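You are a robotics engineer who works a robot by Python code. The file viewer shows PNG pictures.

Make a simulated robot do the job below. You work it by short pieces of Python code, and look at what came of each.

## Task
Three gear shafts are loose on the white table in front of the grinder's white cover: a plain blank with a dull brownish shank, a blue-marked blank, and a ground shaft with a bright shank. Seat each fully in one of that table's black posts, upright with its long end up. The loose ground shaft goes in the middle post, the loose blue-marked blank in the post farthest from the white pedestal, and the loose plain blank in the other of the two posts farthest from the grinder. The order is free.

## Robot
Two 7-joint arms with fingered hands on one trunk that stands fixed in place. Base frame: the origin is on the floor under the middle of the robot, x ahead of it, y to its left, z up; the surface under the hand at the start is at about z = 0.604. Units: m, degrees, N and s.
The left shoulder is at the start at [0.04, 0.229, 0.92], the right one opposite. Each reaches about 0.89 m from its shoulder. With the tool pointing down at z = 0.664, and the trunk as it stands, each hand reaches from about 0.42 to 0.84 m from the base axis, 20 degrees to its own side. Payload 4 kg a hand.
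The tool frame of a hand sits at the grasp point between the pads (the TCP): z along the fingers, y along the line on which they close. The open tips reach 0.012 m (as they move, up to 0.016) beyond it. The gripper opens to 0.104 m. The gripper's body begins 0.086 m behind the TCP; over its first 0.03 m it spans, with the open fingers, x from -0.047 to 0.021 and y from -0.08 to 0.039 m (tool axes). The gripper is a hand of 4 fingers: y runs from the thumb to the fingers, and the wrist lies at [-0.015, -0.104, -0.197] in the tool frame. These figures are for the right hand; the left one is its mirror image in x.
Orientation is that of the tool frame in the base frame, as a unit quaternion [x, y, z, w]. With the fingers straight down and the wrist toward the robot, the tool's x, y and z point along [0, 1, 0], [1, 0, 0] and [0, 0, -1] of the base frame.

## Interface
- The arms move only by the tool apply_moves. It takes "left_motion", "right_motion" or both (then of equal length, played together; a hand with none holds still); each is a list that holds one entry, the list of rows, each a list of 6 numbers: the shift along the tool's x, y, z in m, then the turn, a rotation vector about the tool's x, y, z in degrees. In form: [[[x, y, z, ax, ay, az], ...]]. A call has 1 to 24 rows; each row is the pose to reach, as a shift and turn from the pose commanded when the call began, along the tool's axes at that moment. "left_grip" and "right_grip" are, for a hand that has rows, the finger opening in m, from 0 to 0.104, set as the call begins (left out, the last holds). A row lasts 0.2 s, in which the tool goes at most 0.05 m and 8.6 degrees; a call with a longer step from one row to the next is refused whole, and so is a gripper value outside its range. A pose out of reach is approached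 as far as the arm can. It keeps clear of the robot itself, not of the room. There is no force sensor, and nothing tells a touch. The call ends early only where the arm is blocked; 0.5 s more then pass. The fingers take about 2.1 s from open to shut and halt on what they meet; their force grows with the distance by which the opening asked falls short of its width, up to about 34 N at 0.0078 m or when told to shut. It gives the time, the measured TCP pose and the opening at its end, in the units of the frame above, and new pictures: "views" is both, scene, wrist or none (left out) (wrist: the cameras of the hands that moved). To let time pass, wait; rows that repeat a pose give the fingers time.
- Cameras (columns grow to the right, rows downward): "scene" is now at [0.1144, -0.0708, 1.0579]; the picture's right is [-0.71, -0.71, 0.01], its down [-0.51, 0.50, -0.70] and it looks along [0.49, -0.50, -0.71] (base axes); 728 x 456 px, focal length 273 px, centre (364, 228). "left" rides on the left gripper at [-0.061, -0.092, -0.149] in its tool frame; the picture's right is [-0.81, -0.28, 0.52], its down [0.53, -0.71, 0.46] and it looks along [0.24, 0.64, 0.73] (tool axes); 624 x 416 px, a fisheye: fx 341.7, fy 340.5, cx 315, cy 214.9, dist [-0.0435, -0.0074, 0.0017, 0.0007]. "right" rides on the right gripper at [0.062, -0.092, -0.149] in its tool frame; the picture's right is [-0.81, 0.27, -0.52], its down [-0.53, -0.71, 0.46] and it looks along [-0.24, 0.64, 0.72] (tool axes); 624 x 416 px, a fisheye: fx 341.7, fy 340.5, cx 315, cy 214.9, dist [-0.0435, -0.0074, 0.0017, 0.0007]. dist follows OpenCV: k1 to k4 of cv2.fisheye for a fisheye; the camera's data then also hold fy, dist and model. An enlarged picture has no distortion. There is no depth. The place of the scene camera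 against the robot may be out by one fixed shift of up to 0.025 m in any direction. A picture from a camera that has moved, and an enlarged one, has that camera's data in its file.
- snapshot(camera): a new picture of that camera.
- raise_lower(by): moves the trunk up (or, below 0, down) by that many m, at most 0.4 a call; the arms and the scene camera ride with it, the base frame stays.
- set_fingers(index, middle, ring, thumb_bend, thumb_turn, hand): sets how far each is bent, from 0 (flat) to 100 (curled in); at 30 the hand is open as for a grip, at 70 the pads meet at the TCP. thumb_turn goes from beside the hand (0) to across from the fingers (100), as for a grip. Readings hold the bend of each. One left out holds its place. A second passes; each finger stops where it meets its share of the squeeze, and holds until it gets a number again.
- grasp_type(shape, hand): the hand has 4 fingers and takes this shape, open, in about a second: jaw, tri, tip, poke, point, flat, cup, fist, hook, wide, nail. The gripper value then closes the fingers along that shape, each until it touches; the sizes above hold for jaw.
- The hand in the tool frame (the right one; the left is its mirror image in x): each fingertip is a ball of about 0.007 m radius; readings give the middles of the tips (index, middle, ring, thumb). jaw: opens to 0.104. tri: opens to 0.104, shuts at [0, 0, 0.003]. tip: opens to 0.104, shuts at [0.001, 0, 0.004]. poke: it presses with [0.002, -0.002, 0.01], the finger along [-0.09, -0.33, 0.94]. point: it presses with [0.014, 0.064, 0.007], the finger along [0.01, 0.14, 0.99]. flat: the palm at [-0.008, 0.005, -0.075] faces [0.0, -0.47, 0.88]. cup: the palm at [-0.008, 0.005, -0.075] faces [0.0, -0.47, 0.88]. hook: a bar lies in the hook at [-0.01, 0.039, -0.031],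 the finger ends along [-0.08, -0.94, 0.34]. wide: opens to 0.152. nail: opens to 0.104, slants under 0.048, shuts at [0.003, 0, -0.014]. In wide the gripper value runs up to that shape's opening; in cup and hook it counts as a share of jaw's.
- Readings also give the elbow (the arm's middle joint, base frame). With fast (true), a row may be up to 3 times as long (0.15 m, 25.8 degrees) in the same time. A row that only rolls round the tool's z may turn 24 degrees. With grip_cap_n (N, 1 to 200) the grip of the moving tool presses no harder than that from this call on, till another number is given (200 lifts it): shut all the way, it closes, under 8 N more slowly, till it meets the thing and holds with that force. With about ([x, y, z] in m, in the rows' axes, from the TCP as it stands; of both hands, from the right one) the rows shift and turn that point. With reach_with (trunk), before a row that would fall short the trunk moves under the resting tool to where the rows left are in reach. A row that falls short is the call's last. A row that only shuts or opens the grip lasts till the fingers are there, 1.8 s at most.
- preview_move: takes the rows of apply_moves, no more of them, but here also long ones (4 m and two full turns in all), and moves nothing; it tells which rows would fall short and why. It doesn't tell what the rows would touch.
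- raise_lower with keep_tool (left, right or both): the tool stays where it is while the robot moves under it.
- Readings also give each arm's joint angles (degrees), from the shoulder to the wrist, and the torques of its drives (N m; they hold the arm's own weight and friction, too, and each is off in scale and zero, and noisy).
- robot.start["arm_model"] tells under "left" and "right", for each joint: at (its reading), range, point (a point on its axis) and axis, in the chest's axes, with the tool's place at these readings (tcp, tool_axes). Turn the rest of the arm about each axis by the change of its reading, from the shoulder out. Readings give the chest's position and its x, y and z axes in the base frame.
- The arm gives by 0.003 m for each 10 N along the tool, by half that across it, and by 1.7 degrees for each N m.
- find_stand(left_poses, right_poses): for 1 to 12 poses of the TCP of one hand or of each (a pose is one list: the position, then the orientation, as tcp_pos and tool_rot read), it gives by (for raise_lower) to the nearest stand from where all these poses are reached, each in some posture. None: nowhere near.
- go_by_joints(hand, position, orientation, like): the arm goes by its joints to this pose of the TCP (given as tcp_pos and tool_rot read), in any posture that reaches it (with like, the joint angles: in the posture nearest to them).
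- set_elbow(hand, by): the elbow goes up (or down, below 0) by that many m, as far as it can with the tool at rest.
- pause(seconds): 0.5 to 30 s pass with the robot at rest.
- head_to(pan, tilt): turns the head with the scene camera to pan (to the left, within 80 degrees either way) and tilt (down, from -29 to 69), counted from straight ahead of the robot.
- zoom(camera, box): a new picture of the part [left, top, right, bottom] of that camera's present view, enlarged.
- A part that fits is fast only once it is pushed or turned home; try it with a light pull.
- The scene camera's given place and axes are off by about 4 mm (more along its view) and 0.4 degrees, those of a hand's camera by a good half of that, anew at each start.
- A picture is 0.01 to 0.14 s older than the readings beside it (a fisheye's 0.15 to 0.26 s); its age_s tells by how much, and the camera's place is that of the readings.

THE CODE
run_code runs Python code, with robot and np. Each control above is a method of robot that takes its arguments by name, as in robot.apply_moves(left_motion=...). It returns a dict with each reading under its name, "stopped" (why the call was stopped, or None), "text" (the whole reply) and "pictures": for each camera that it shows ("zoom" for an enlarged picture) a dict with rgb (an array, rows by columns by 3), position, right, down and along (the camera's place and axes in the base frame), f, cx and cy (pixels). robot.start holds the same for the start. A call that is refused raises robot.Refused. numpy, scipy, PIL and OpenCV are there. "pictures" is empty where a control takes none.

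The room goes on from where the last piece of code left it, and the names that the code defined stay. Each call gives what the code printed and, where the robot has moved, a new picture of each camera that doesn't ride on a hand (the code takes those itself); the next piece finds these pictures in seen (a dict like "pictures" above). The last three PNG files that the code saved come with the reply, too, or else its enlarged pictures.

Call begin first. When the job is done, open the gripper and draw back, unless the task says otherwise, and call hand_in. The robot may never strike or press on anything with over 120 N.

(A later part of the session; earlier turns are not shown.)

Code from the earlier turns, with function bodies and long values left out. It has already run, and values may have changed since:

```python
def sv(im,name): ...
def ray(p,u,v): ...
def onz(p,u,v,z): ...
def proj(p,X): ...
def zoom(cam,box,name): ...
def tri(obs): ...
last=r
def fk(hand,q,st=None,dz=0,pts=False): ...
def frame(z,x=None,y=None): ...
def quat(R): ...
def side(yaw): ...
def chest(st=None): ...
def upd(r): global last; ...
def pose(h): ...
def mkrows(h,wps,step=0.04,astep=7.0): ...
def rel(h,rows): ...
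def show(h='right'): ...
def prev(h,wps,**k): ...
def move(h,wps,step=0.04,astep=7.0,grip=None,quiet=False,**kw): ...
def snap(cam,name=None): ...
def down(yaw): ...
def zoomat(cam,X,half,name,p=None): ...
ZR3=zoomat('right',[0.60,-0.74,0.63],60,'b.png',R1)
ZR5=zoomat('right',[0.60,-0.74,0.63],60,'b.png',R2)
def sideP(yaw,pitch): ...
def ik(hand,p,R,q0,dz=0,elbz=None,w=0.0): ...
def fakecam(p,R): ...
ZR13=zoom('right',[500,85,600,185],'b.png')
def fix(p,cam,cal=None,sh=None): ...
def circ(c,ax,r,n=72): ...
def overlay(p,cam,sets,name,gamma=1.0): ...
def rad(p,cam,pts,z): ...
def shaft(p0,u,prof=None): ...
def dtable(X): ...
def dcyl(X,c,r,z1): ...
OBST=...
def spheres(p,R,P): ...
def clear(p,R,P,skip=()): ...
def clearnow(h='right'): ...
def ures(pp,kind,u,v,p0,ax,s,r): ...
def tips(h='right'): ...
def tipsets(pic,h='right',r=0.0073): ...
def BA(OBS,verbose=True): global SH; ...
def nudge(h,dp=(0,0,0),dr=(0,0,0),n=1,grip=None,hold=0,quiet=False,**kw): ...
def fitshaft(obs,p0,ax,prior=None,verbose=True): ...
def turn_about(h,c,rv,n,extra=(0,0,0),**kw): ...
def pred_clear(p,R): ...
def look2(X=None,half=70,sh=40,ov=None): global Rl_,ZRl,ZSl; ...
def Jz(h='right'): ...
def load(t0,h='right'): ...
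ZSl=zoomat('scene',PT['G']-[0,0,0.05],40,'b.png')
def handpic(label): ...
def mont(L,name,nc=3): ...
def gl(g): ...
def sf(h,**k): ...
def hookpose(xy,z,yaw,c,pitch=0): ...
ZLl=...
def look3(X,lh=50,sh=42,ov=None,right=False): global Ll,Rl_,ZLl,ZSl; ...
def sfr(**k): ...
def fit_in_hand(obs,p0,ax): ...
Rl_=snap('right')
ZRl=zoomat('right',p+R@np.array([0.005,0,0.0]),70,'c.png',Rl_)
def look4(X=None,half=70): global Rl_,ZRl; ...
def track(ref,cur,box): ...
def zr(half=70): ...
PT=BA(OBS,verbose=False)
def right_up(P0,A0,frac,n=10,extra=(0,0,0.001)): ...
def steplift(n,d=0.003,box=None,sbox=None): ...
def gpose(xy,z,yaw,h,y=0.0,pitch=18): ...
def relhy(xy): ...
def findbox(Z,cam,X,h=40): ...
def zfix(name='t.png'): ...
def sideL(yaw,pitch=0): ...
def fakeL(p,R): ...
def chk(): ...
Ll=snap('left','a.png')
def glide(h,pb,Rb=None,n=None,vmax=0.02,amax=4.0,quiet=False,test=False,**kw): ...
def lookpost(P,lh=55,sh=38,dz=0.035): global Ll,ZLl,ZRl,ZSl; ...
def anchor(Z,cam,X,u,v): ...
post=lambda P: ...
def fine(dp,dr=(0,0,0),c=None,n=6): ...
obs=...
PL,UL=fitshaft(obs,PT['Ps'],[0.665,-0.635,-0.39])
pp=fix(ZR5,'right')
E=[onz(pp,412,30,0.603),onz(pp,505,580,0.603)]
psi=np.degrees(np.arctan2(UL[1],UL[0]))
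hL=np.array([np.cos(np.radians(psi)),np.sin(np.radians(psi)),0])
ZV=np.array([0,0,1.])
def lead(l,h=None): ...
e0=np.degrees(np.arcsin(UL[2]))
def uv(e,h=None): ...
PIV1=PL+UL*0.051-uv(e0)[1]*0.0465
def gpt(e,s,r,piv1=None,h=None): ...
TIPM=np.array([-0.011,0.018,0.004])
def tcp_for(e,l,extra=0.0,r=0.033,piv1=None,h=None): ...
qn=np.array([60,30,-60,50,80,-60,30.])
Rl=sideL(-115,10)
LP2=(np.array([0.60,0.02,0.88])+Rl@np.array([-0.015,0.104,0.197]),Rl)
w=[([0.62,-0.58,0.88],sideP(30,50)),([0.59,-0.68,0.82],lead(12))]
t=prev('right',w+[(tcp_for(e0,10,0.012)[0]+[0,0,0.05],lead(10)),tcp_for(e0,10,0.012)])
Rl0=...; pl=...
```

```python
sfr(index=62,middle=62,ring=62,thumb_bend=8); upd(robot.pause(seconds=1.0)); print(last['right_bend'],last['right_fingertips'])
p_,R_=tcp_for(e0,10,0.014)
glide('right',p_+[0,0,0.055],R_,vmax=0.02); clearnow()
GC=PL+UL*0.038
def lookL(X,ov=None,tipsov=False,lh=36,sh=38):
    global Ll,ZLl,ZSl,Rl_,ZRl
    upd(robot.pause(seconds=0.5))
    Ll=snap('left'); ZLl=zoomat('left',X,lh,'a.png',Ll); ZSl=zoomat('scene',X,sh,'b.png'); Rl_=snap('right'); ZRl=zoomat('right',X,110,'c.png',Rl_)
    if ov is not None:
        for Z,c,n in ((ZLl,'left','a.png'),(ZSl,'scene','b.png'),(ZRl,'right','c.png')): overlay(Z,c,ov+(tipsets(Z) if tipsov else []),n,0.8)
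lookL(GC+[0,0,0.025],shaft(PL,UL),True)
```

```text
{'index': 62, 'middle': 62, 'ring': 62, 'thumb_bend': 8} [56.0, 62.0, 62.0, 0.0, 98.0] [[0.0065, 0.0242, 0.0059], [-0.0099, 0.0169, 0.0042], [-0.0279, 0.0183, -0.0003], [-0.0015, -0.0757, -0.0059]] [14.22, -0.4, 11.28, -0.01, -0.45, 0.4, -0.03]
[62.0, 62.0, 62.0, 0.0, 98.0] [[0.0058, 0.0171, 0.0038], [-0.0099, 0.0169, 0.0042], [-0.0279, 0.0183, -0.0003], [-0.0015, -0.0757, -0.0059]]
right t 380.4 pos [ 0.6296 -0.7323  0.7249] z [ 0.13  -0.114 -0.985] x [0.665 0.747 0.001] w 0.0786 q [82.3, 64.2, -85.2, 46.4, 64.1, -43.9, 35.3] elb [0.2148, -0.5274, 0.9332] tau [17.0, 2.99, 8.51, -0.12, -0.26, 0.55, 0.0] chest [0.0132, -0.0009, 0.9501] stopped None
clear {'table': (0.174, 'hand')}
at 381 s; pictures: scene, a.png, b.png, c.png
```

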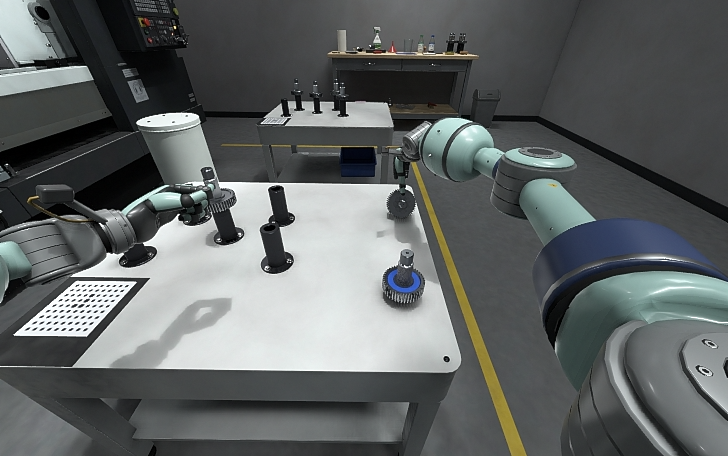

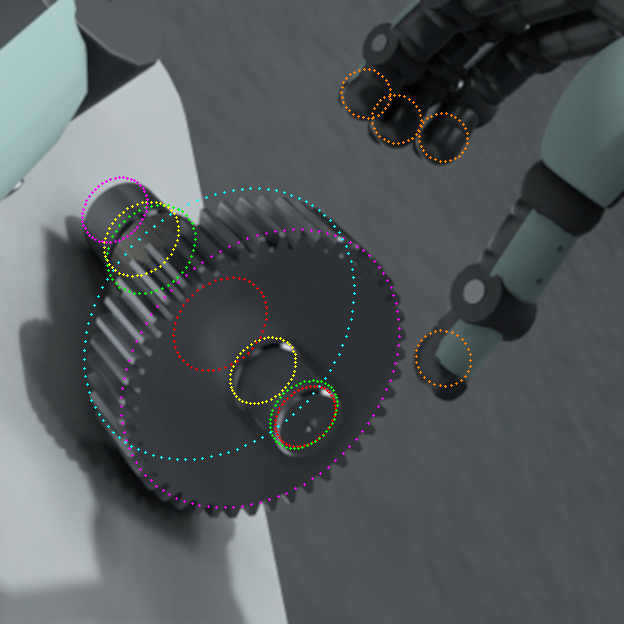

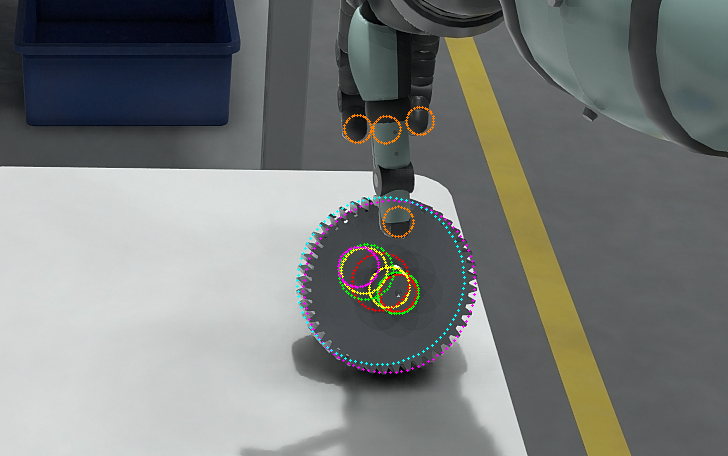

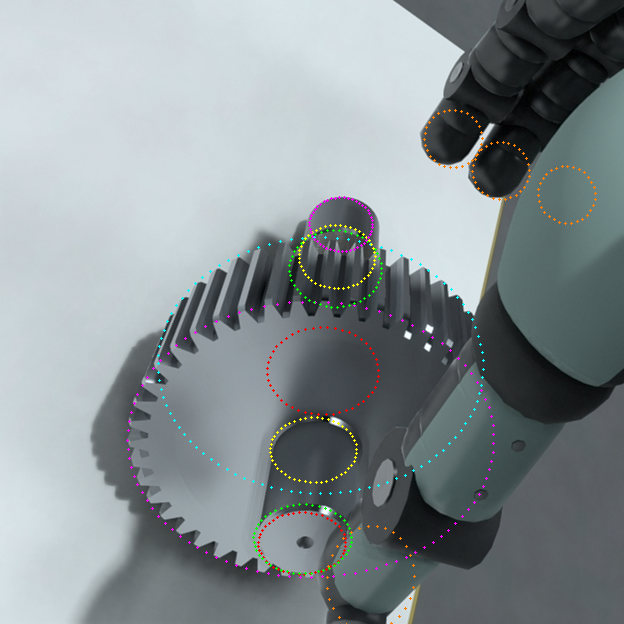

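```python
show(); print(last['right_fingertips'], last['right_bend'])
lookL(GC,ov=shaft(PL,UL),tipsov=True,lh=45,sh=45)
```

```text
right t 380.9 pos [ 0.6296 -0.7323  0.7251] z [ 0.129 -0.117 -0.985] x [ 0.665  0.747 -0.002] w 0.0786 q [82.4, 64.3, -85.2, 46.5, 64.0, -43.9, 35.5] elb [0.2148, -0.5274, 0.9332] tau [17.79, 3.86, 8.27, -0.09, -0.29, 0.43, 0.03] chest [0.0132, -0.0009, 0.9501] stopped None
[[0.0058, 0.0171, 0.0038], [-0.0099, 0.0169, 0.0042], [-0.0279, 0.0183, -0.0003], [-0.0015, -0.0757, -0.0059]] [62.0, 62.0, 62.0, 0.0, 98.0]
at 381 s; pictures: scene, a.png, b.png, c.png
```

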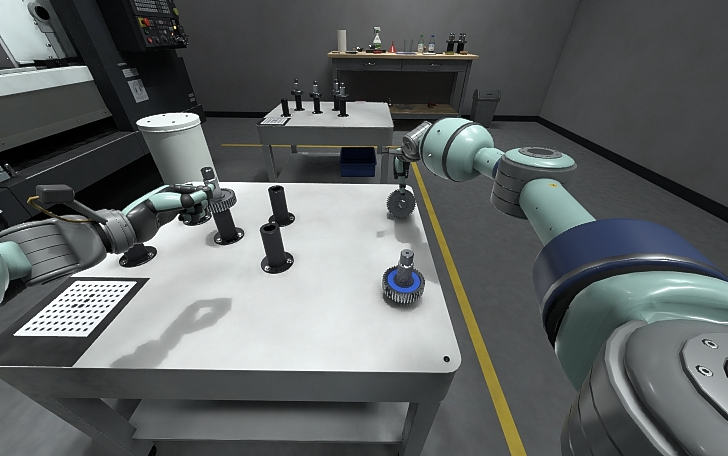

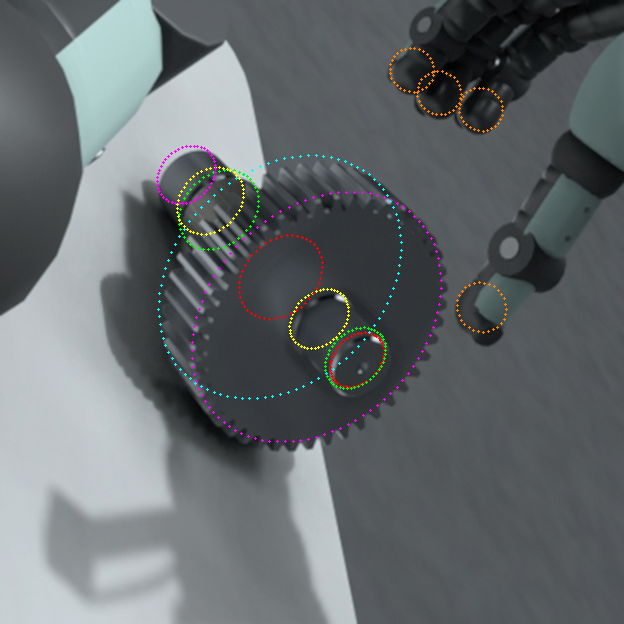

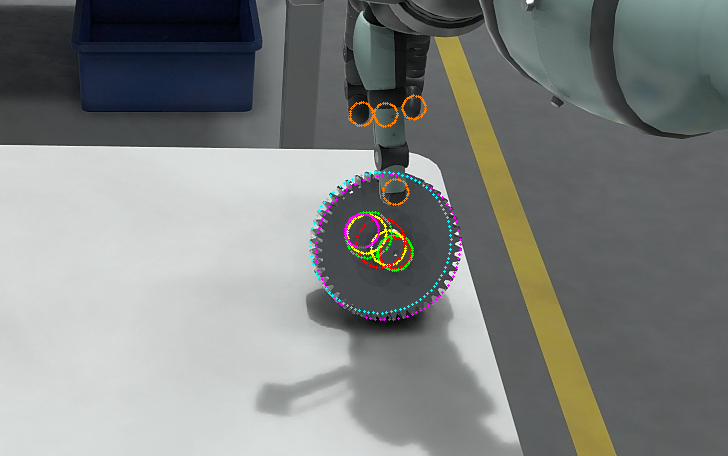

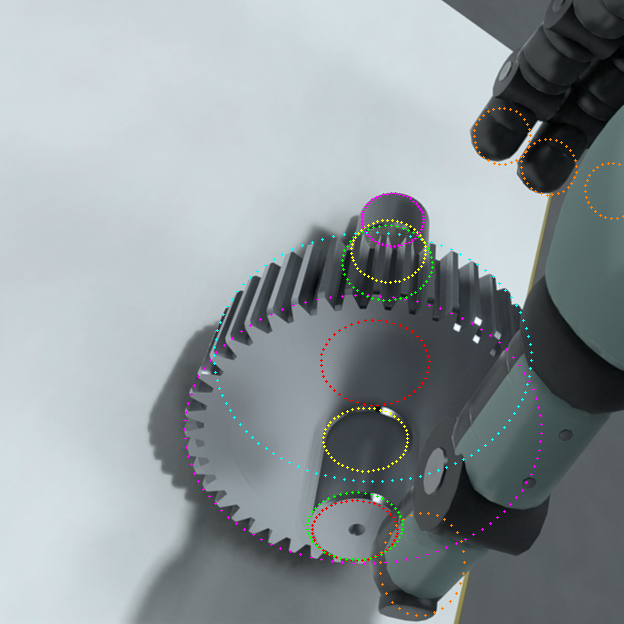

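```python
p,R=tcp_for(e0,10,0.014); print(p,pred_clear(p,R))
ok=glide('right',p,R,vmax=0.012)
clearnow()
upd(robot.pause(seconds=0.5)); TAU0=np.array(last['right_joint torques'])
lookL(GC,ov=shaft(PL,UL),tipsov=True,lh=45,sh=45)
for e in [-23.6,-16,-8,0,10,20,28,40,55]:
    for l in [10,20,30]:
        p,R=tcp_for(e,l); q,er,ea,PP=ik('right',p,R,last['right_joint angles'],elbz=0.93)
        print(e,l,p.round(4),np.round(q),round(er,4),clear(p,R,PP,skip=('lying',)))
```

```text
[ 0.63110478 -0.73102906  0.66901823] {'table': (0.118, 'hand'), 'lying': (0.03, 'hand')}
right t 383.3 pos [ 0.6335 -0.7301  0.6692] z [ 0.13  -0.114 -0.985] x [0.665 0.747 0.001] w 0.0786 q [75.7, 61.5, -84.5, 42.4, 64.1, -37.7, 37.4] elb [0.2251, -0.517, 0.9054] tau [17.17, 6.17, 7.45, -0.53, -0.33, 0.49, 0.03] chest [0.0133, -0.0009, 0.9501] stopped None
clear {'table': (0.118, 'hand'), 'lying': (0.03, 'hand')}
-23.6 10 [ 0.6215 -0.7224  0.6747] [  87.   65. -105.   51.   67.  -35.   47.] 0.0 {'table': (0.124, 'hand')}
-23.6 20 [ 0.6216 -0.7225  0.6715] [  87.   69. -111.   61.   41.  -30.   75.] 0.0 {'table': (0.117, 'hand')}
-23.6 30 [ 0.6221 -0.723   0.6683] [  89.   70. -119.   66.   12.  -32.  107.] 0.0 {'table': (0.1, 'hand')}
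-16 10 [ 0.6143 -0.716   0.6791] [  86.   68. -102.   56.   63.  -38.   50.] 0.0 {'table': (0.128, 'hand')}
-16 20 [ 0.6145 -0.7161  0.6759] [  86.   71. -107.   65.   38.  -33.   76.] 0.0 {'table': (0.121, 'hand')}
-16 30 [ 0.615  -0.7166  0.6728] [  88.   72. -116.   70.   11.  -34.  105.] 0.0 {'table': (0.105, 'hand')}
-8 10 [ 0.6064 -0.7089  0.6824] [ 85.  70. -99.  60.  59. -40.  52.] 0.0 {'table': (0.131, 'hand')}
-8 20 [ 0.6065 -0.709   0.6792] [  85.   73. -105.   69.   36.  -35.   76.] 0.0 {'table': (0.124, 'hand')}
-8 30 [ 0.607  -0.7095  0.676 ] [  87.   74. -113.   74.   11.  -36.  103.] 0.0 {'table': (0.108, 'hand')}
0 10 [ 0.5982 -0.7016  0.6841] [ 84.  72. -97.  65.  56. -42.  55.] 0.0 {'table': (0.133, 'hand')}
0 20 [ 0.5983 -0.7017  0.6809] [  84.   75. -103.   73.   34.  -37.   77.] 0.0 {'table': (0.126, 'hand')}
0 30 [ 0.5988 -0.7022  0.6778] [  86.   76. -112.   77.   10.  -38.  103.] 0.0 {'table': (0.11, 'hand')}
10 10 [ 0.5876 -0.6921  0.6886] [ 82.  75. -94.  70.  53. -44.  57.] 0.0 {'table': (0.138, 'hand')}
10 20 [ 0.5877 -0.6922  0.6854] [  83.   78. -100.   78.   33.  -40.   78.] 0.0 {'table': (0.13, 'hand')}
10 30 [ 0.5882 -0.6926  0.6823] [  85.   79. -109.   82.   10.  -41.  101.] 0.0 {'table': (0.114, 'hand'), 'blue': (0.078, 'fore')}
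20 10 [ 0.5765 -0.6822  0.6906] [ 80.  77. -91.  75.  51. -46.  59.] 0.0 {'table': (0.14, 'hand')}
20 20 [ 0.5766 -0.6823  0.6874] [ 80.  80. -97.  82.  31. -42.  79.] 0.0 {'table': (0.132, 'hand')}
20 30 [ 0.5771 -0.6827  0.6843] [  83.   81. -106.   86.    9.  -43.  101.] 0.0 {'table': (0.116, 'hand'), 'blue': (0.067, 'fore')}
28 10 [ 0.5675 -0.6742  0.6903] [ 79.  79. -90.  79.  49. -48.  62.] 0.0 {'table': (0.139, 'hand')}
28 20 [ 0.5676 -0.6743  0.6871] [ 79.  82. -95.  86.  30. -44.  80.] 0.0 {'table': (0.132, 'hand')}
28 30 [ 0.5681 -0.6747  0.684 ] [  82.   82. -105.   89.    8.  -45.  101.] 0.0 {'table': (0.116, 'hand'), 'blue': (0.059, 'fore')}
40 10 [ 0.5544 -0.6624  0.6867] [ 76.  81. -87.  84.  46. -49.  65.] 0.0 {'table': (0.136, 'hand')}
40 20 [ 0.5545 -0.6625  0.6835] [ 75.  84. -92.  90.  27. -46.  83.] 0.0 {'table': (0.129, 'hand')}
40 30 [ 0.555  -0.663   0.6804] [  79.   84. -103.   94.    7.  -47.  102.] 0.0 {'table': (0.112, 'hand'), 'blue': (0.045, 'fore')}
55 10 [ 0.5392 -0.6488  0.6772] [ 72.  84. -85.  89.  43. -50.  69.] 0.0 {'table': (0.126, 'hand')}
55 20 [ 0.5393 -0.6489  0.674 ] [ 71.  85. -90.  95.  24. -48.  87.] 0.0 {'table': (0.119, 'hand'), 'blue': (0.064, 'fore')}
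55 30 [ 0.5398 -0.6494  0.6709] [  78.   85. -103.   98.    4.  -50.  105.] 0.0 {'table': (0.103, 'hand'), 'blue': (0.027, 'fore')}
at 384 s; pictures: scene, a.png, b.png, c.png
```

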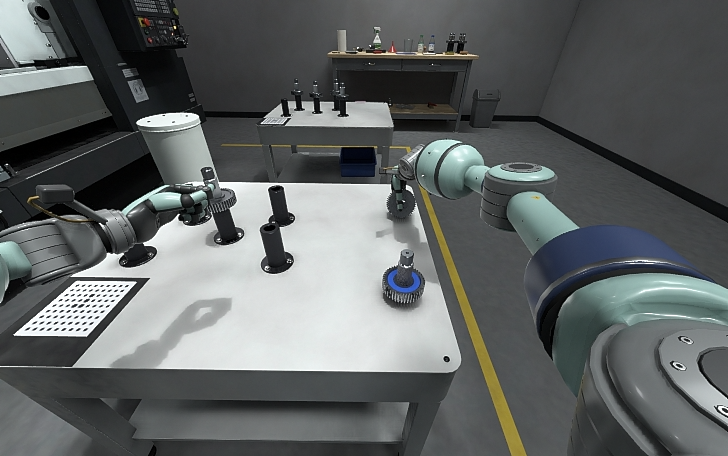

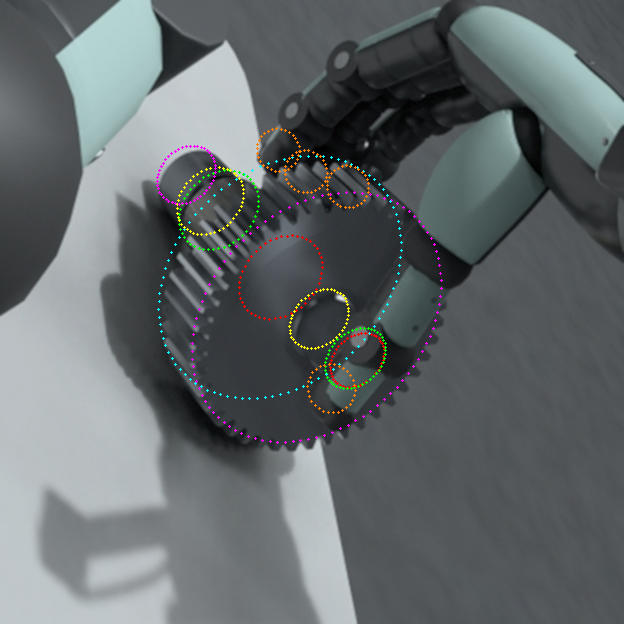

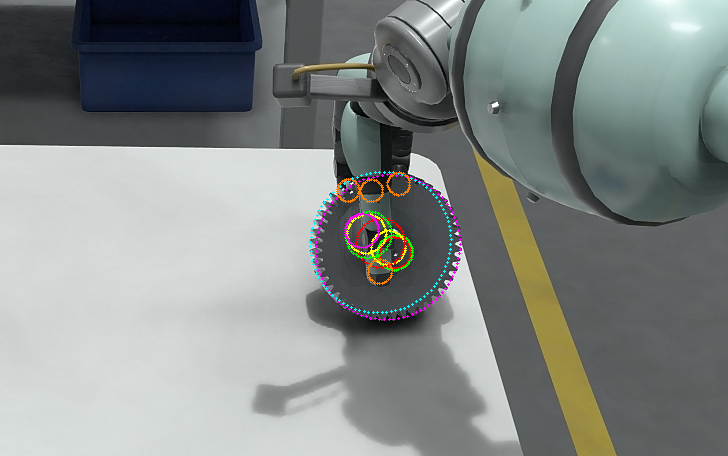

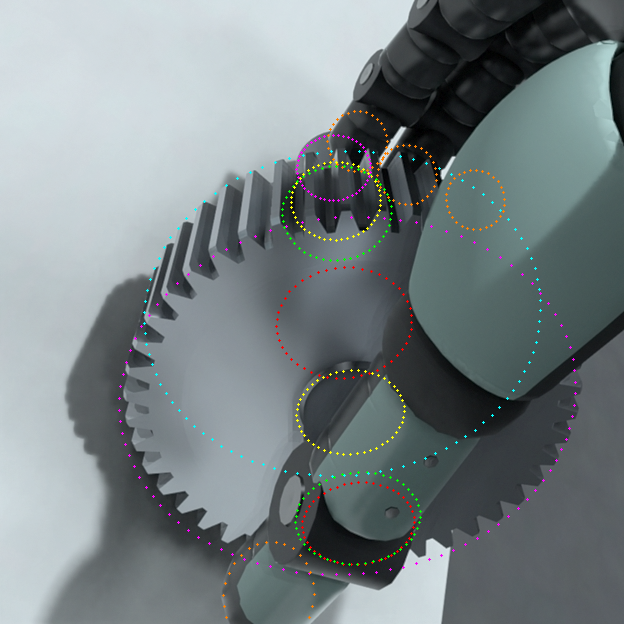

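```python
def tiprel(P0=None,U=None):
    P0=PL if P0 is None else P0; U=UL if U is None else U
    x=np.cross([0,0,1],U);x/=np.linalg.norm(x); v=np.cross(U,x)
    for n,t in zip('imrt',tips('right')):
        d=t-P0; print(n,'s %.4f x %.4f v %.4f z %.4f'%(d@U,d@x,d@v,t[2]))
tiprel()
p,R=tcp_for(e0,10,0.002)
glide('right',p,R,vmax=0.004)
upd(robot.pause(seconds=0.5)); tiprel(); print(np.array(last['right_joint torques'])-TAU0, last['right_bend'])
lookL(GC,ov=shaft(PL,UL),tipsov=True,lh=45,sh=45)
```

```text
i s 0.0721 x 0.0189 v 0.0331 z 0.6686
m s 0.0722 x 0.0032 v 0.0327 z 0.6682
r s 0.0709 x -0.0148 v 0.0372 z 0.6728
t s -0.0105 x 0.0114 v -0.0102 z 0.6621
right t 385.8 pos [ 0.6223 -0.7251  0.6737] z [ 0.13  -0.114 -0.985] x [0.665 0.747 0.001] w 0.0786 q [77.7, 65.0, -89.0, 49.2, 62.2, -38.3, 43.1] elb [0.2101, -0.5296, 0.9143] tau [16.66, 4.21, 8.6, -1.27, -0.2, 0.39, -0.07] chest [0.0133, -0.0009, 0.9506] stopped None
i s 0.0597 x 0.0155 v 0.0325 z 0.6730
m s 0.0598 x -0.0002 v 0.0320 z 0.6726
r s 0.0585 x -0.0182 v 0.0365 z 0.6772
t s -0.0230 x 0.0079 v -0.0108 z 0.6665
[-1.3  -1.23  0.92 -0.08 -0.05  0.03  0.04] [62.0, 62.0, 62.0, 0.0, 98.0]
at 387 s; pictures: scene, a.png, b.png, c.png
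```

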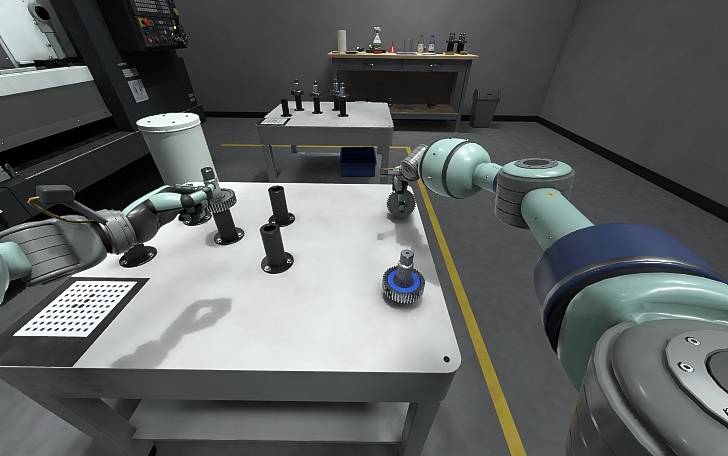

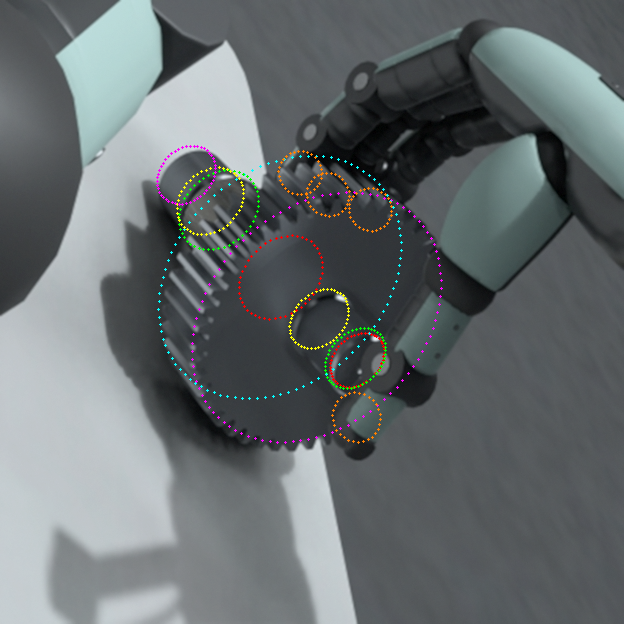

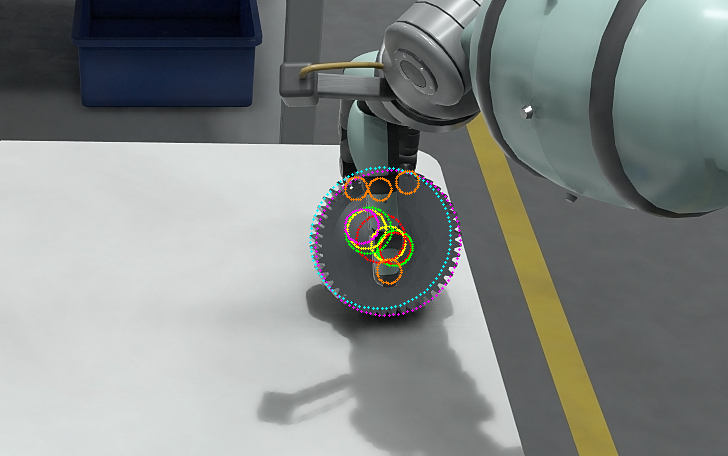

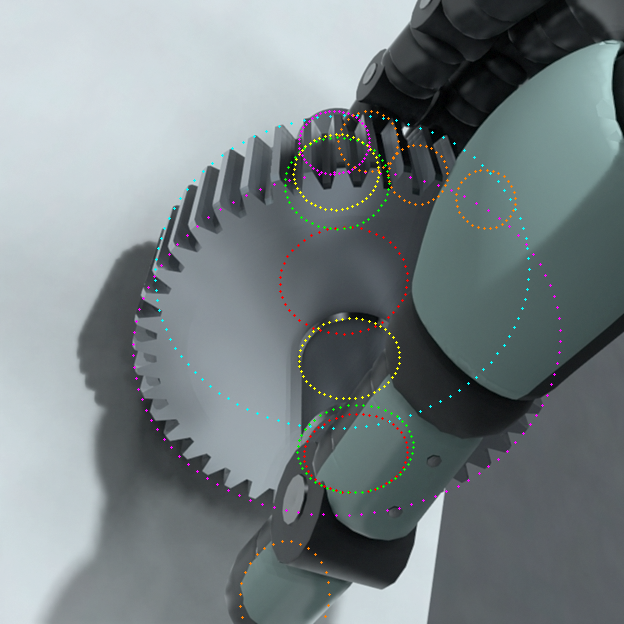

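```python
def arc(e1,e2,l1,l2,n=8,extra=0.0,r=0.033):
    ss=(1-np.cos(np.pi*np.arange(1,n+1)/n))/2
    p,R=pose('right'); p1,R1=tcp_for(e1,l1,extra,r); off=p-p1
    rows=[]
    for s in ss:
        pp,RR=tcp_for(e1+(e2-e1)*s,l1+(l2-l1)*s,extra,r); rows.append((pp+off*(1-s),RR))
    upd(robot.apply_moves(right_motion=[rel('right',rows)])); show()
def model(e):
    return gpt(e,0,0),uv(e)[0]
arc(e0,-16,10,10,n=8)
upd(robot.pause(seconds=0.5)); tiprel(*model(-16)); print(np.array(last['right_joint torques'])-TAU0, last['right_bend'])
lookL(GC,ov=shaft(*model(-16)),tipsov=True,lh=45,sh=45)
```

```text
right t 388.8 pos [ 0.6148 -0.7152  0.6781] z [ 0.128 -0.116 -0.985] x [ 0.671  0.741 -0.   ] w 0.0804 q [78.2, 67.7, -89.0, 55.1, 58.9, -40.5, 47.5] elb [0.1931, -0.5365, 0.9193] tau [16.27, 5.06, 8.71, -0.38, -0.27, 0.18, 0.03] chest [0.0135, -0.001, 0.9506] stopped None
i s 0.0529 x 0.0174 v 0.0320 z 0.6788
m s 0.0540 x 0.0011 v 0.0326 z 0.6790
r s 0.0536 x -0.0153 v 0.0348 z 0.6812
t s -0.0306 x 0.0104 v -0.0003 z 0.6707
[-1.6  -0.86  1.97  0.48  0.   -0.08  0.05] [66.0, 65.0, 66.0, 0.0, 98.0]
at 390 s; pictures: scene, a.png, b.png, c.png
```

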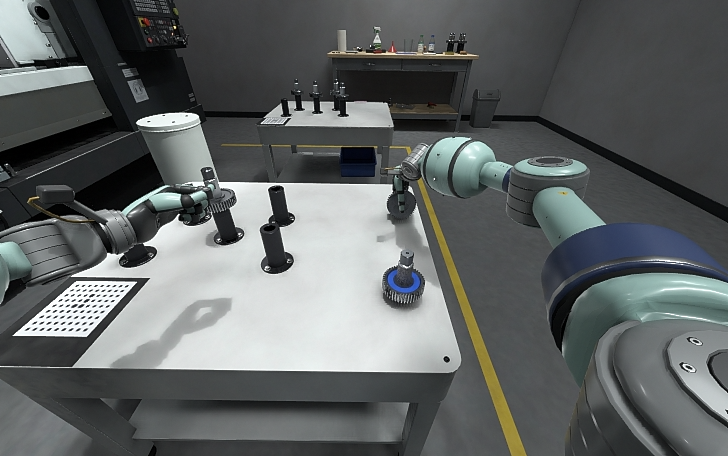

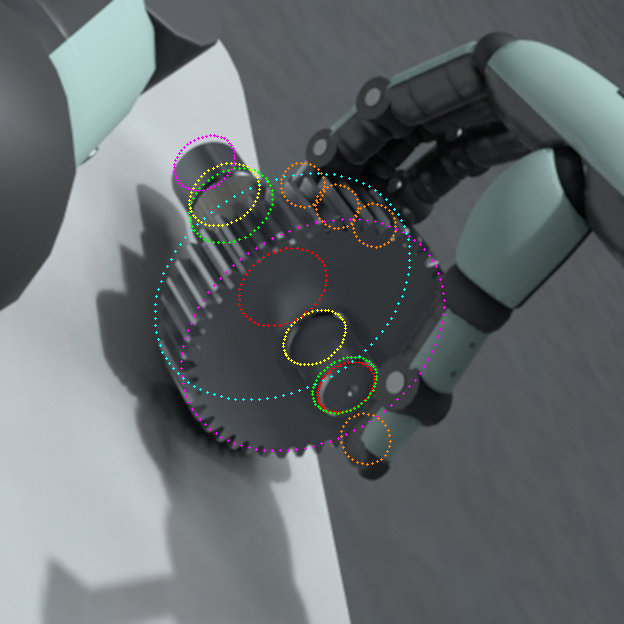

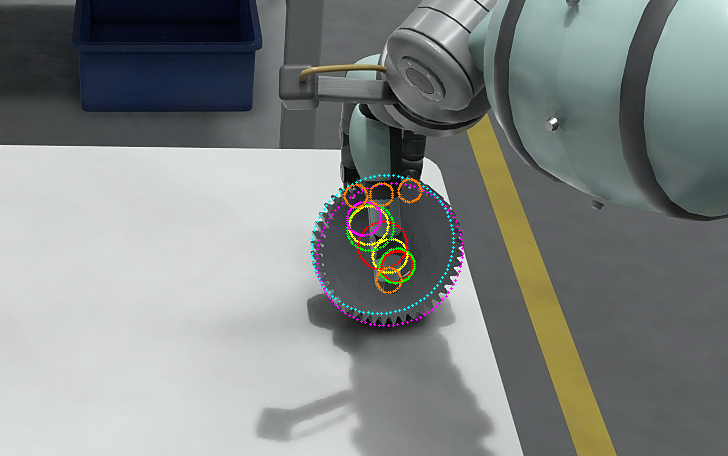

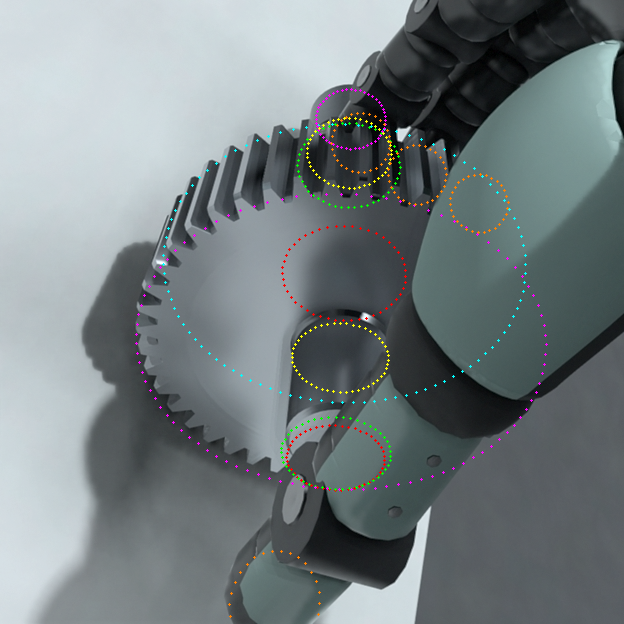

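```python
print(last['right_fingertips'], last['right_bend'])
print(last['text'][:1500])
for Z,c,n in ((ZLl,'left','a.png'),(ZRl,'right','c.png')):
    overlay(Z,c,shaft(*model(-13)),n,0.7)
sv((255*(ZRl['rgb']/255.)**0.6).astype(np.uint8),'b.png')
```

```text
[[0.0058, 0.0195, 0.0057], [-0.0109, 0.0193, 0.0043], [-0.0295, 0.0209, 0.0027], [-0.0015, -0.0757, -0.0059]] [60.0, 61.0, 58.0, 0.0, 98.0]
time_s: 389.8
left_tcp_pos: [0.6144, -0.2071, 0.8597]
left_tool_rot: [0.644, 0.416, -0.541, 0.346]
left_gripper_width: 0.0
left_shape: fist
left_bend: [100.0, 100.0, 100.0, 86.0, 85.0]
left_fingertips: [[-0.0056, -0.0057, -0.0567], [0.0088, -0.0066, -0.0577], [0.0253, -0.0101, -0.0631], [-0.0203, 0.0185, -0.0203]]
left_joint angles: [100.7, 4.4, -122.8, 64.1, 52.1, 28.7, 139.5]
left_joint torques: [25.47, 0.49, 3.76, -2.13, -0.05, 0.26, -0.07]
left_elbow: [0.3816, 0.2302, 1.0007]
right_tcp_pos: [0.6148, -0.7154, 0.6781]
right_tool_rot: [0.91, 0.405, 0.035, 0.079]
right_gripper_width: 0.0803
right_shape: fingers
right_bend: [60.0, 61.0, 58.0, 0.0, 98.0]
right_fingertips: [[0.0058, 0.0195, 0.0057], [-0.0109, 0.0193, 0.0043], [-0.0295, 0.0209, 0.0027], [-0.0015, -0.0757, -0.0059]]
right_joint angles: [78.2, 67.7, -89.0, 55.1, 58.8, -40.5, 47.5]
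right_joint torques: [15.89, 4.66, 9.17, -1.06, -0.26, 0.15, 0.01]
right_elbow: [0.1963, -0.5353, 0.9183]
trunk travel left (down, up): [-0.155, 0.352]
chest position: [0.0136, -0.0011, 0.9506]
chest axes: [[0.9999, 0.0, -0.0141], [0.0, 1.0, 0.0004], [0.0141, -0.0004, 0.9999]]
head pan, tilt: [-44.9, 34.9]
at 390 s; pictures: a.png, c.png, b.png
```

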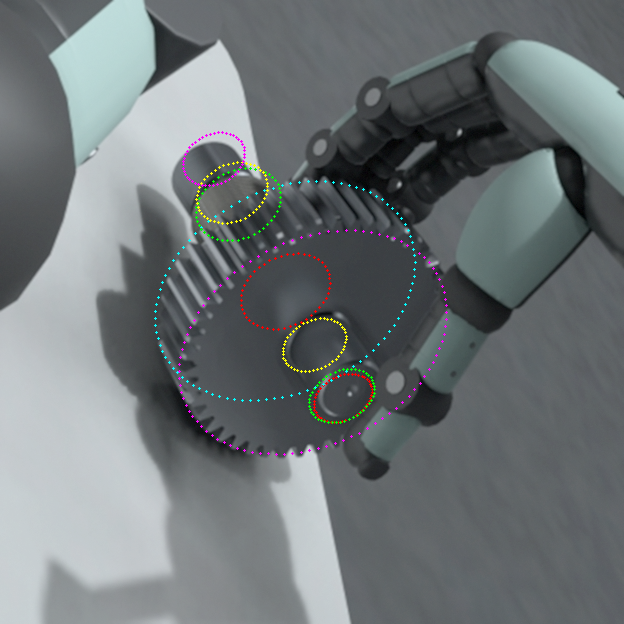

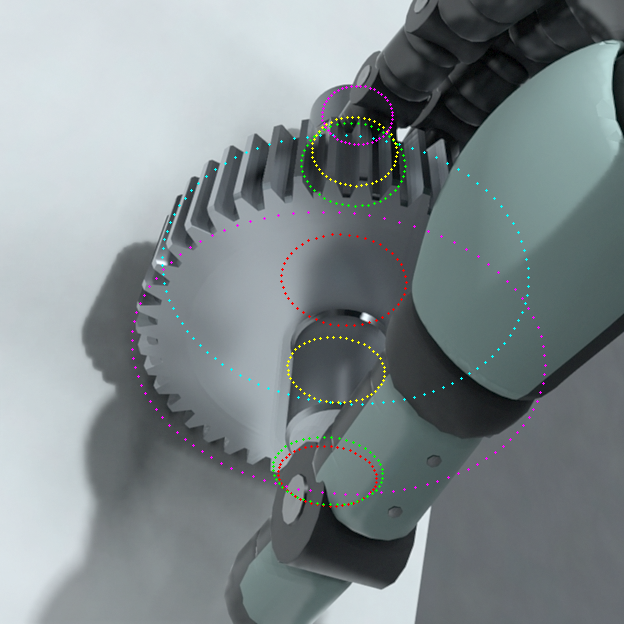

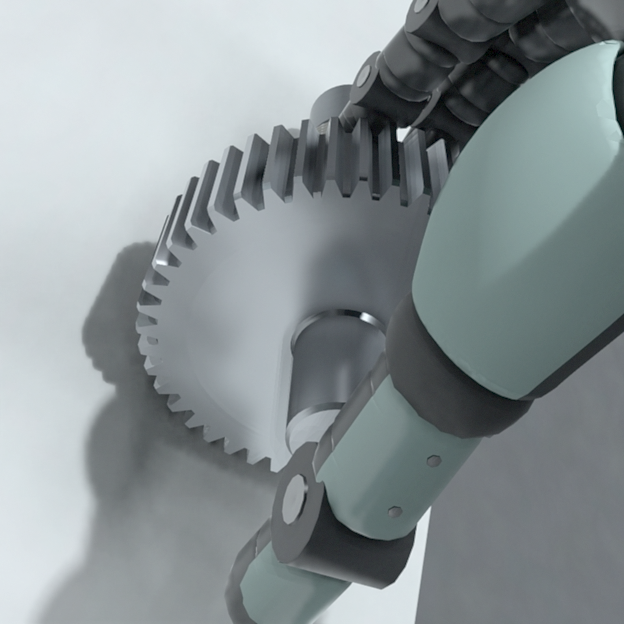

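```python
arc(-16,-5,10,5,n=12)
upd(robot.pause(seconds=0.8)); tiprel(*model(-6)); print(np.array(last['right_joint torques'])-TAU0, last['right_bend'],last['right_fingertips'])
clearnow()
lookL(GC,ov=shaft(*model(-6)),tipsov=True,lh=45,sh=45)
```

```text
right t 392.7 pos [ 0.6026 -0.7062  0.6842] z [ 0.065 -0.058 -0.996] x [0.668 0.744 0.   ] w 0.0794 q [79.7, 68.5, -87.9, 56.0, 64.1, -46.0, 42.2] elb [0.1925, -0.5389, 0.9241] tau [15.64, 3.62, 9.5, -0.65, -0.25, 0.39, -0.04] chest [0.0133, -0.0009, 0.9506] stopped None
i s 0.0555 x 0.0173 v 0.0326 z 0.6820
m s 0.0559 x -0.0011 v 0.0319 z 0.6813
r s 0.0551 x -0.0167 v 0.0356 z 0.6851
t s -0.0379 x 0.0093 v 0.0241 z 0.6833
[-2.07 -1.78  1.8   0.27 -0.03 -0.06  0.01] [62.0, 62.0, 62.0, 0.0, 98.0] [[0.0067, 0.0176, 0.0037], [-0.0117, 0.0179, 0.0044], [-0.0273, 0.0178, 0.0006], [-0.0015, -0.0757, -0.0059]]
clear {'table': (0.134, 'hand'), 'lying': (0.046, 'hand')}
at 394 s; pictures: scene, a.png, b.png, c.png
```

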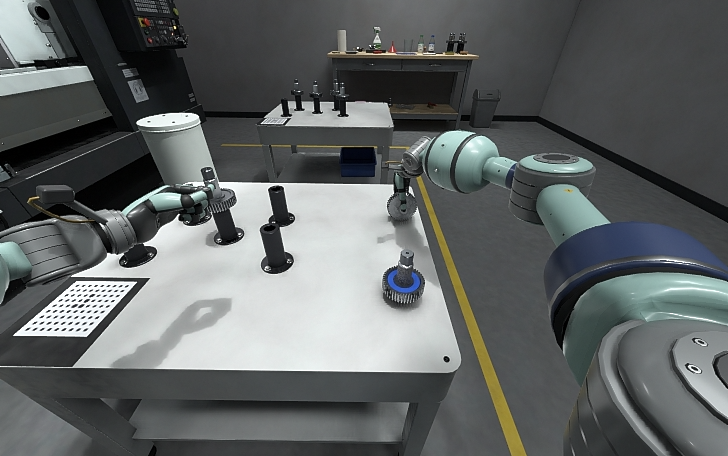

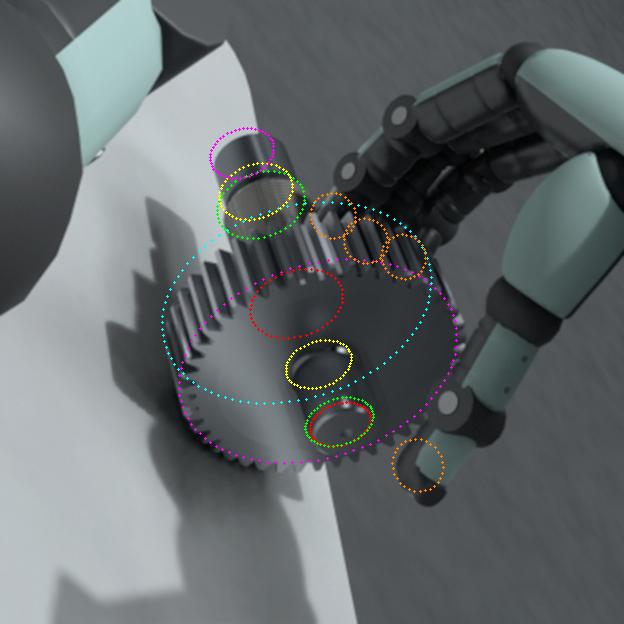

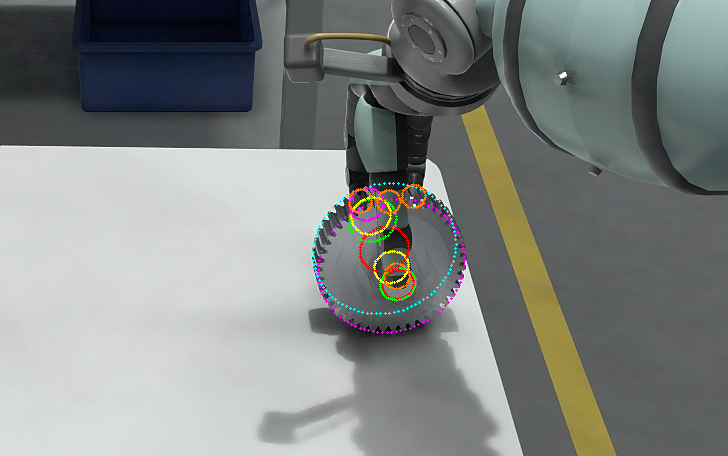

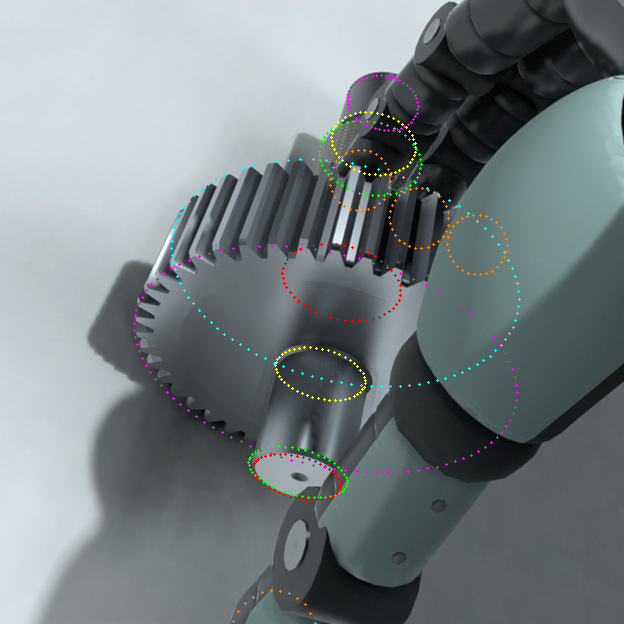

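```python
sfr(thumb_bend=40); tiprel(*model(-5))
sfr(thumb_bend=54); tiprel(*model(-5))
lookL(GC,ov=shaft(*model(-5)),tipsov=True,lh=45,sh=45)
```

```text
{'thumb_bend': 40} [62.0, 62.0, 62.0, 43.0, 98.0] [[0.0067, 0.0176, 0.0037], [-0.0117, 0.0179, 0.0044], [-0.0273, 0.0178, 0.0006], [0.0029, -0.047, 0.0028]] [15.76, 4.3, 9.15, -0.68, -0.26, 0.32, -0.02]
i s 0.0568 x 0.0172 v 0.0325 z 0.6820
m s 0.0572 x -0.0012 v 0.0318 z 0.6813
r s 0.0564 x -0.0168 v 0.0355 z 0.6851
t s -0.0069 x 0.0136 v 0.0221 z 0.6772
{'thumb_bend': 54} [62.0, 62.0, 62.0, 54.0, 98.0] [[0.0067, 0.0176, 0.0037], [-0.0117, 0.0179, 0.0044], [-0.0273, 0.0178, 0.0006], [0.0036, -0.0305, 0.0026]] [16.04, 4.37, 9.53, -0.59, -0.25, 0.34, -0.01]
i s 0.0568 x 0.0172 v 0.0325 z 0.6820
m s 0.0572 x -0.0012 v 0.0318 z 0.6813
r s 0.0564 x -0.0168 v 0.0355 z 0.6851
t s 0.0093 x 0.0143 v 0.0252 z 0.6788
at 398 s; pictures: scene, a.png, b.png, c.png
```

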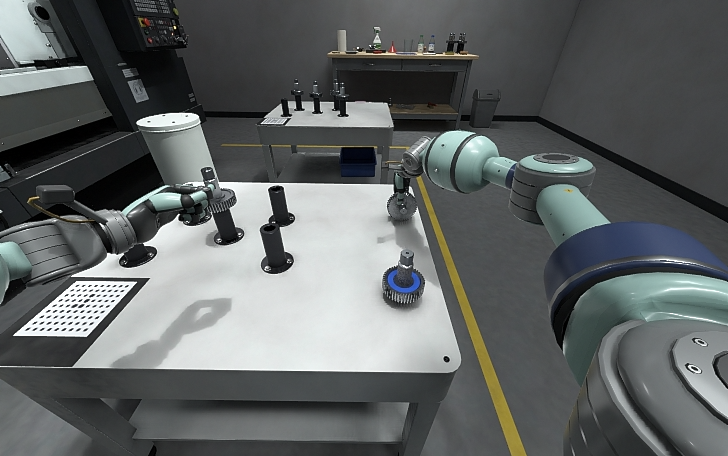

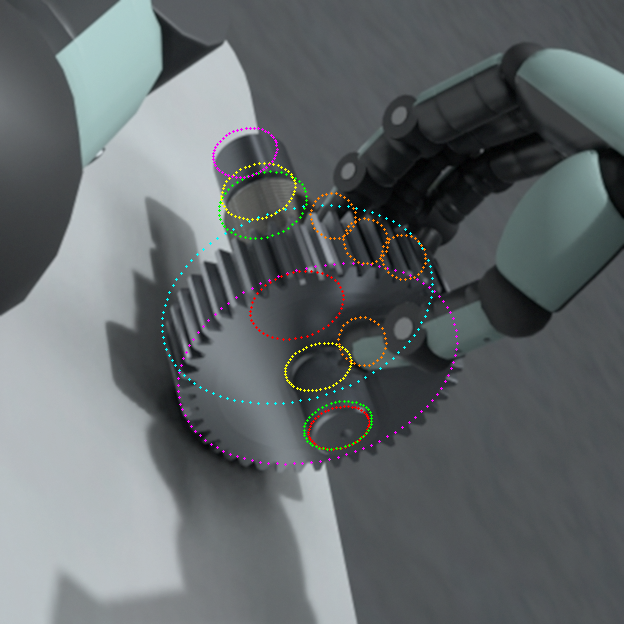

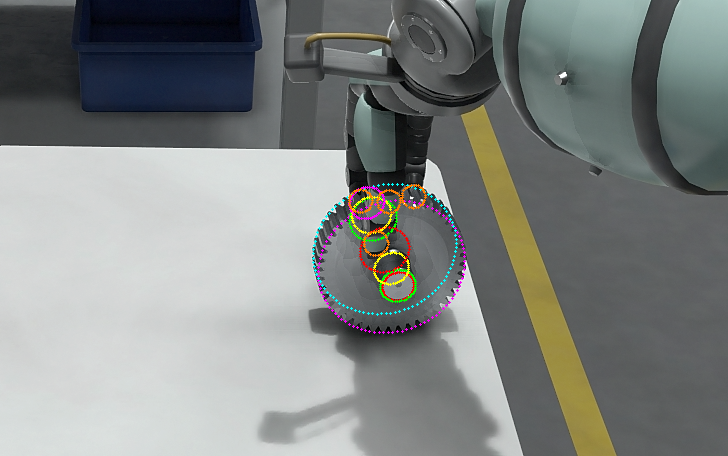

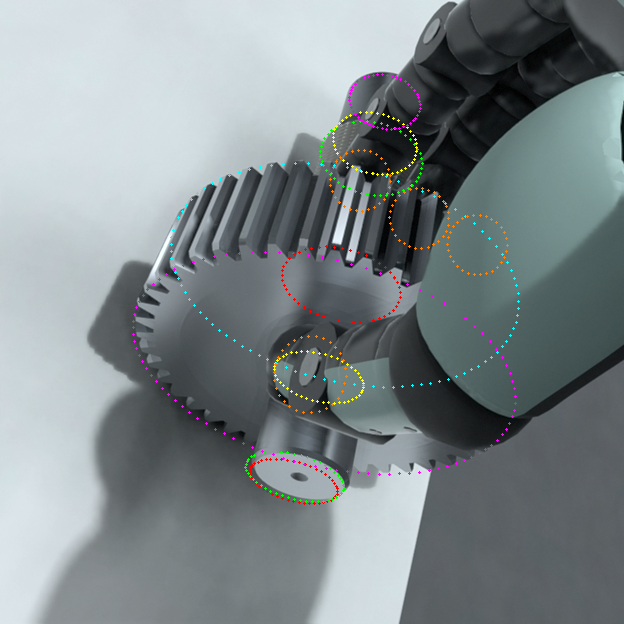

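```python
sfr(thumb_bend=62); tiprel(*model(-5))
arc(-5,8,5,14,n=14)
upd(robot.pause(seconds=0.8)); tiprel(*model(7)); print(np.array(last['right_joint torques'])-TAU0, last['right_bend'],last['right_fingertips'])
clearnow()
lookL(GC+[-0.012,0.011,0],ov=shaft(*model(7)),tipsov=True,lh=50,sh=45)
```

```text
{'thumb_bend': 62} [62.0, 63.0, 63.0, 62.0, 100.0] [[0.0073, 0.0169, 0.004], [-0.0108, 0.0166, 0.0033], [-0.0278, 0.0184, -0.0002], [0.0019, -0.0202, 0.0029]] [16.72, 5.52, 9.34, -1.31, -0.52, 0.33, -0.05]
i s 0.0561 x 0.0183 v 0.0317 z 0.6813
m s 0.0557 x 0.0002 v 0.0323 z 0.6819
r s 0.0568 x -0.0168 v 0.0361 z 0.6855
t s 0.0194 x 0.0130 v 0.0264 z 0.6792
right t 402.7 pos [ 0.5899 -0.6958  0.687 ] z [ 0.18  -0.168 -0.969] x [ 0.665  0.746 -0.006] w 0.0221 q [76.6, 75.7, -88.7, 72.0, 45.1, -42.5, 62.6] elb [0.1539, -0.5544, 0.9234] tau [15.58, 5.02, 12.13, -0.67, -0.45, 0.31, 0.0] chest [0.0136, -0.0012, 0.9506] stopped None
i s 0.0571 x 0.0175 v 0.0339 z 0.6875
m s 0.0567 x -0.0006 v 0.0347 z 0.6882
r s 0.0581 x -0.0176 v 0.0385 z 0.6922
t s 0.0212 x 0.0100 v 0.0309 z 0.6802
[-3.31  0.38  3.81  0.18 -0.2  -0.22  0.01] [62.0, 62.0, 62.0, 62.0, 100.0] [[0.0073, 0.0169, 0.004], [-0.0108, 0.0166, 0.0033], [-0.0278, 0.0184, -0.0002], [-0.0002, -0.0191, 0.0025]]
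clear {'table': (0.135, 'hand'), 'lying': (0.047, 'hand')}
at 404 s; pictures: scene, a.png, b.png, c.png
```

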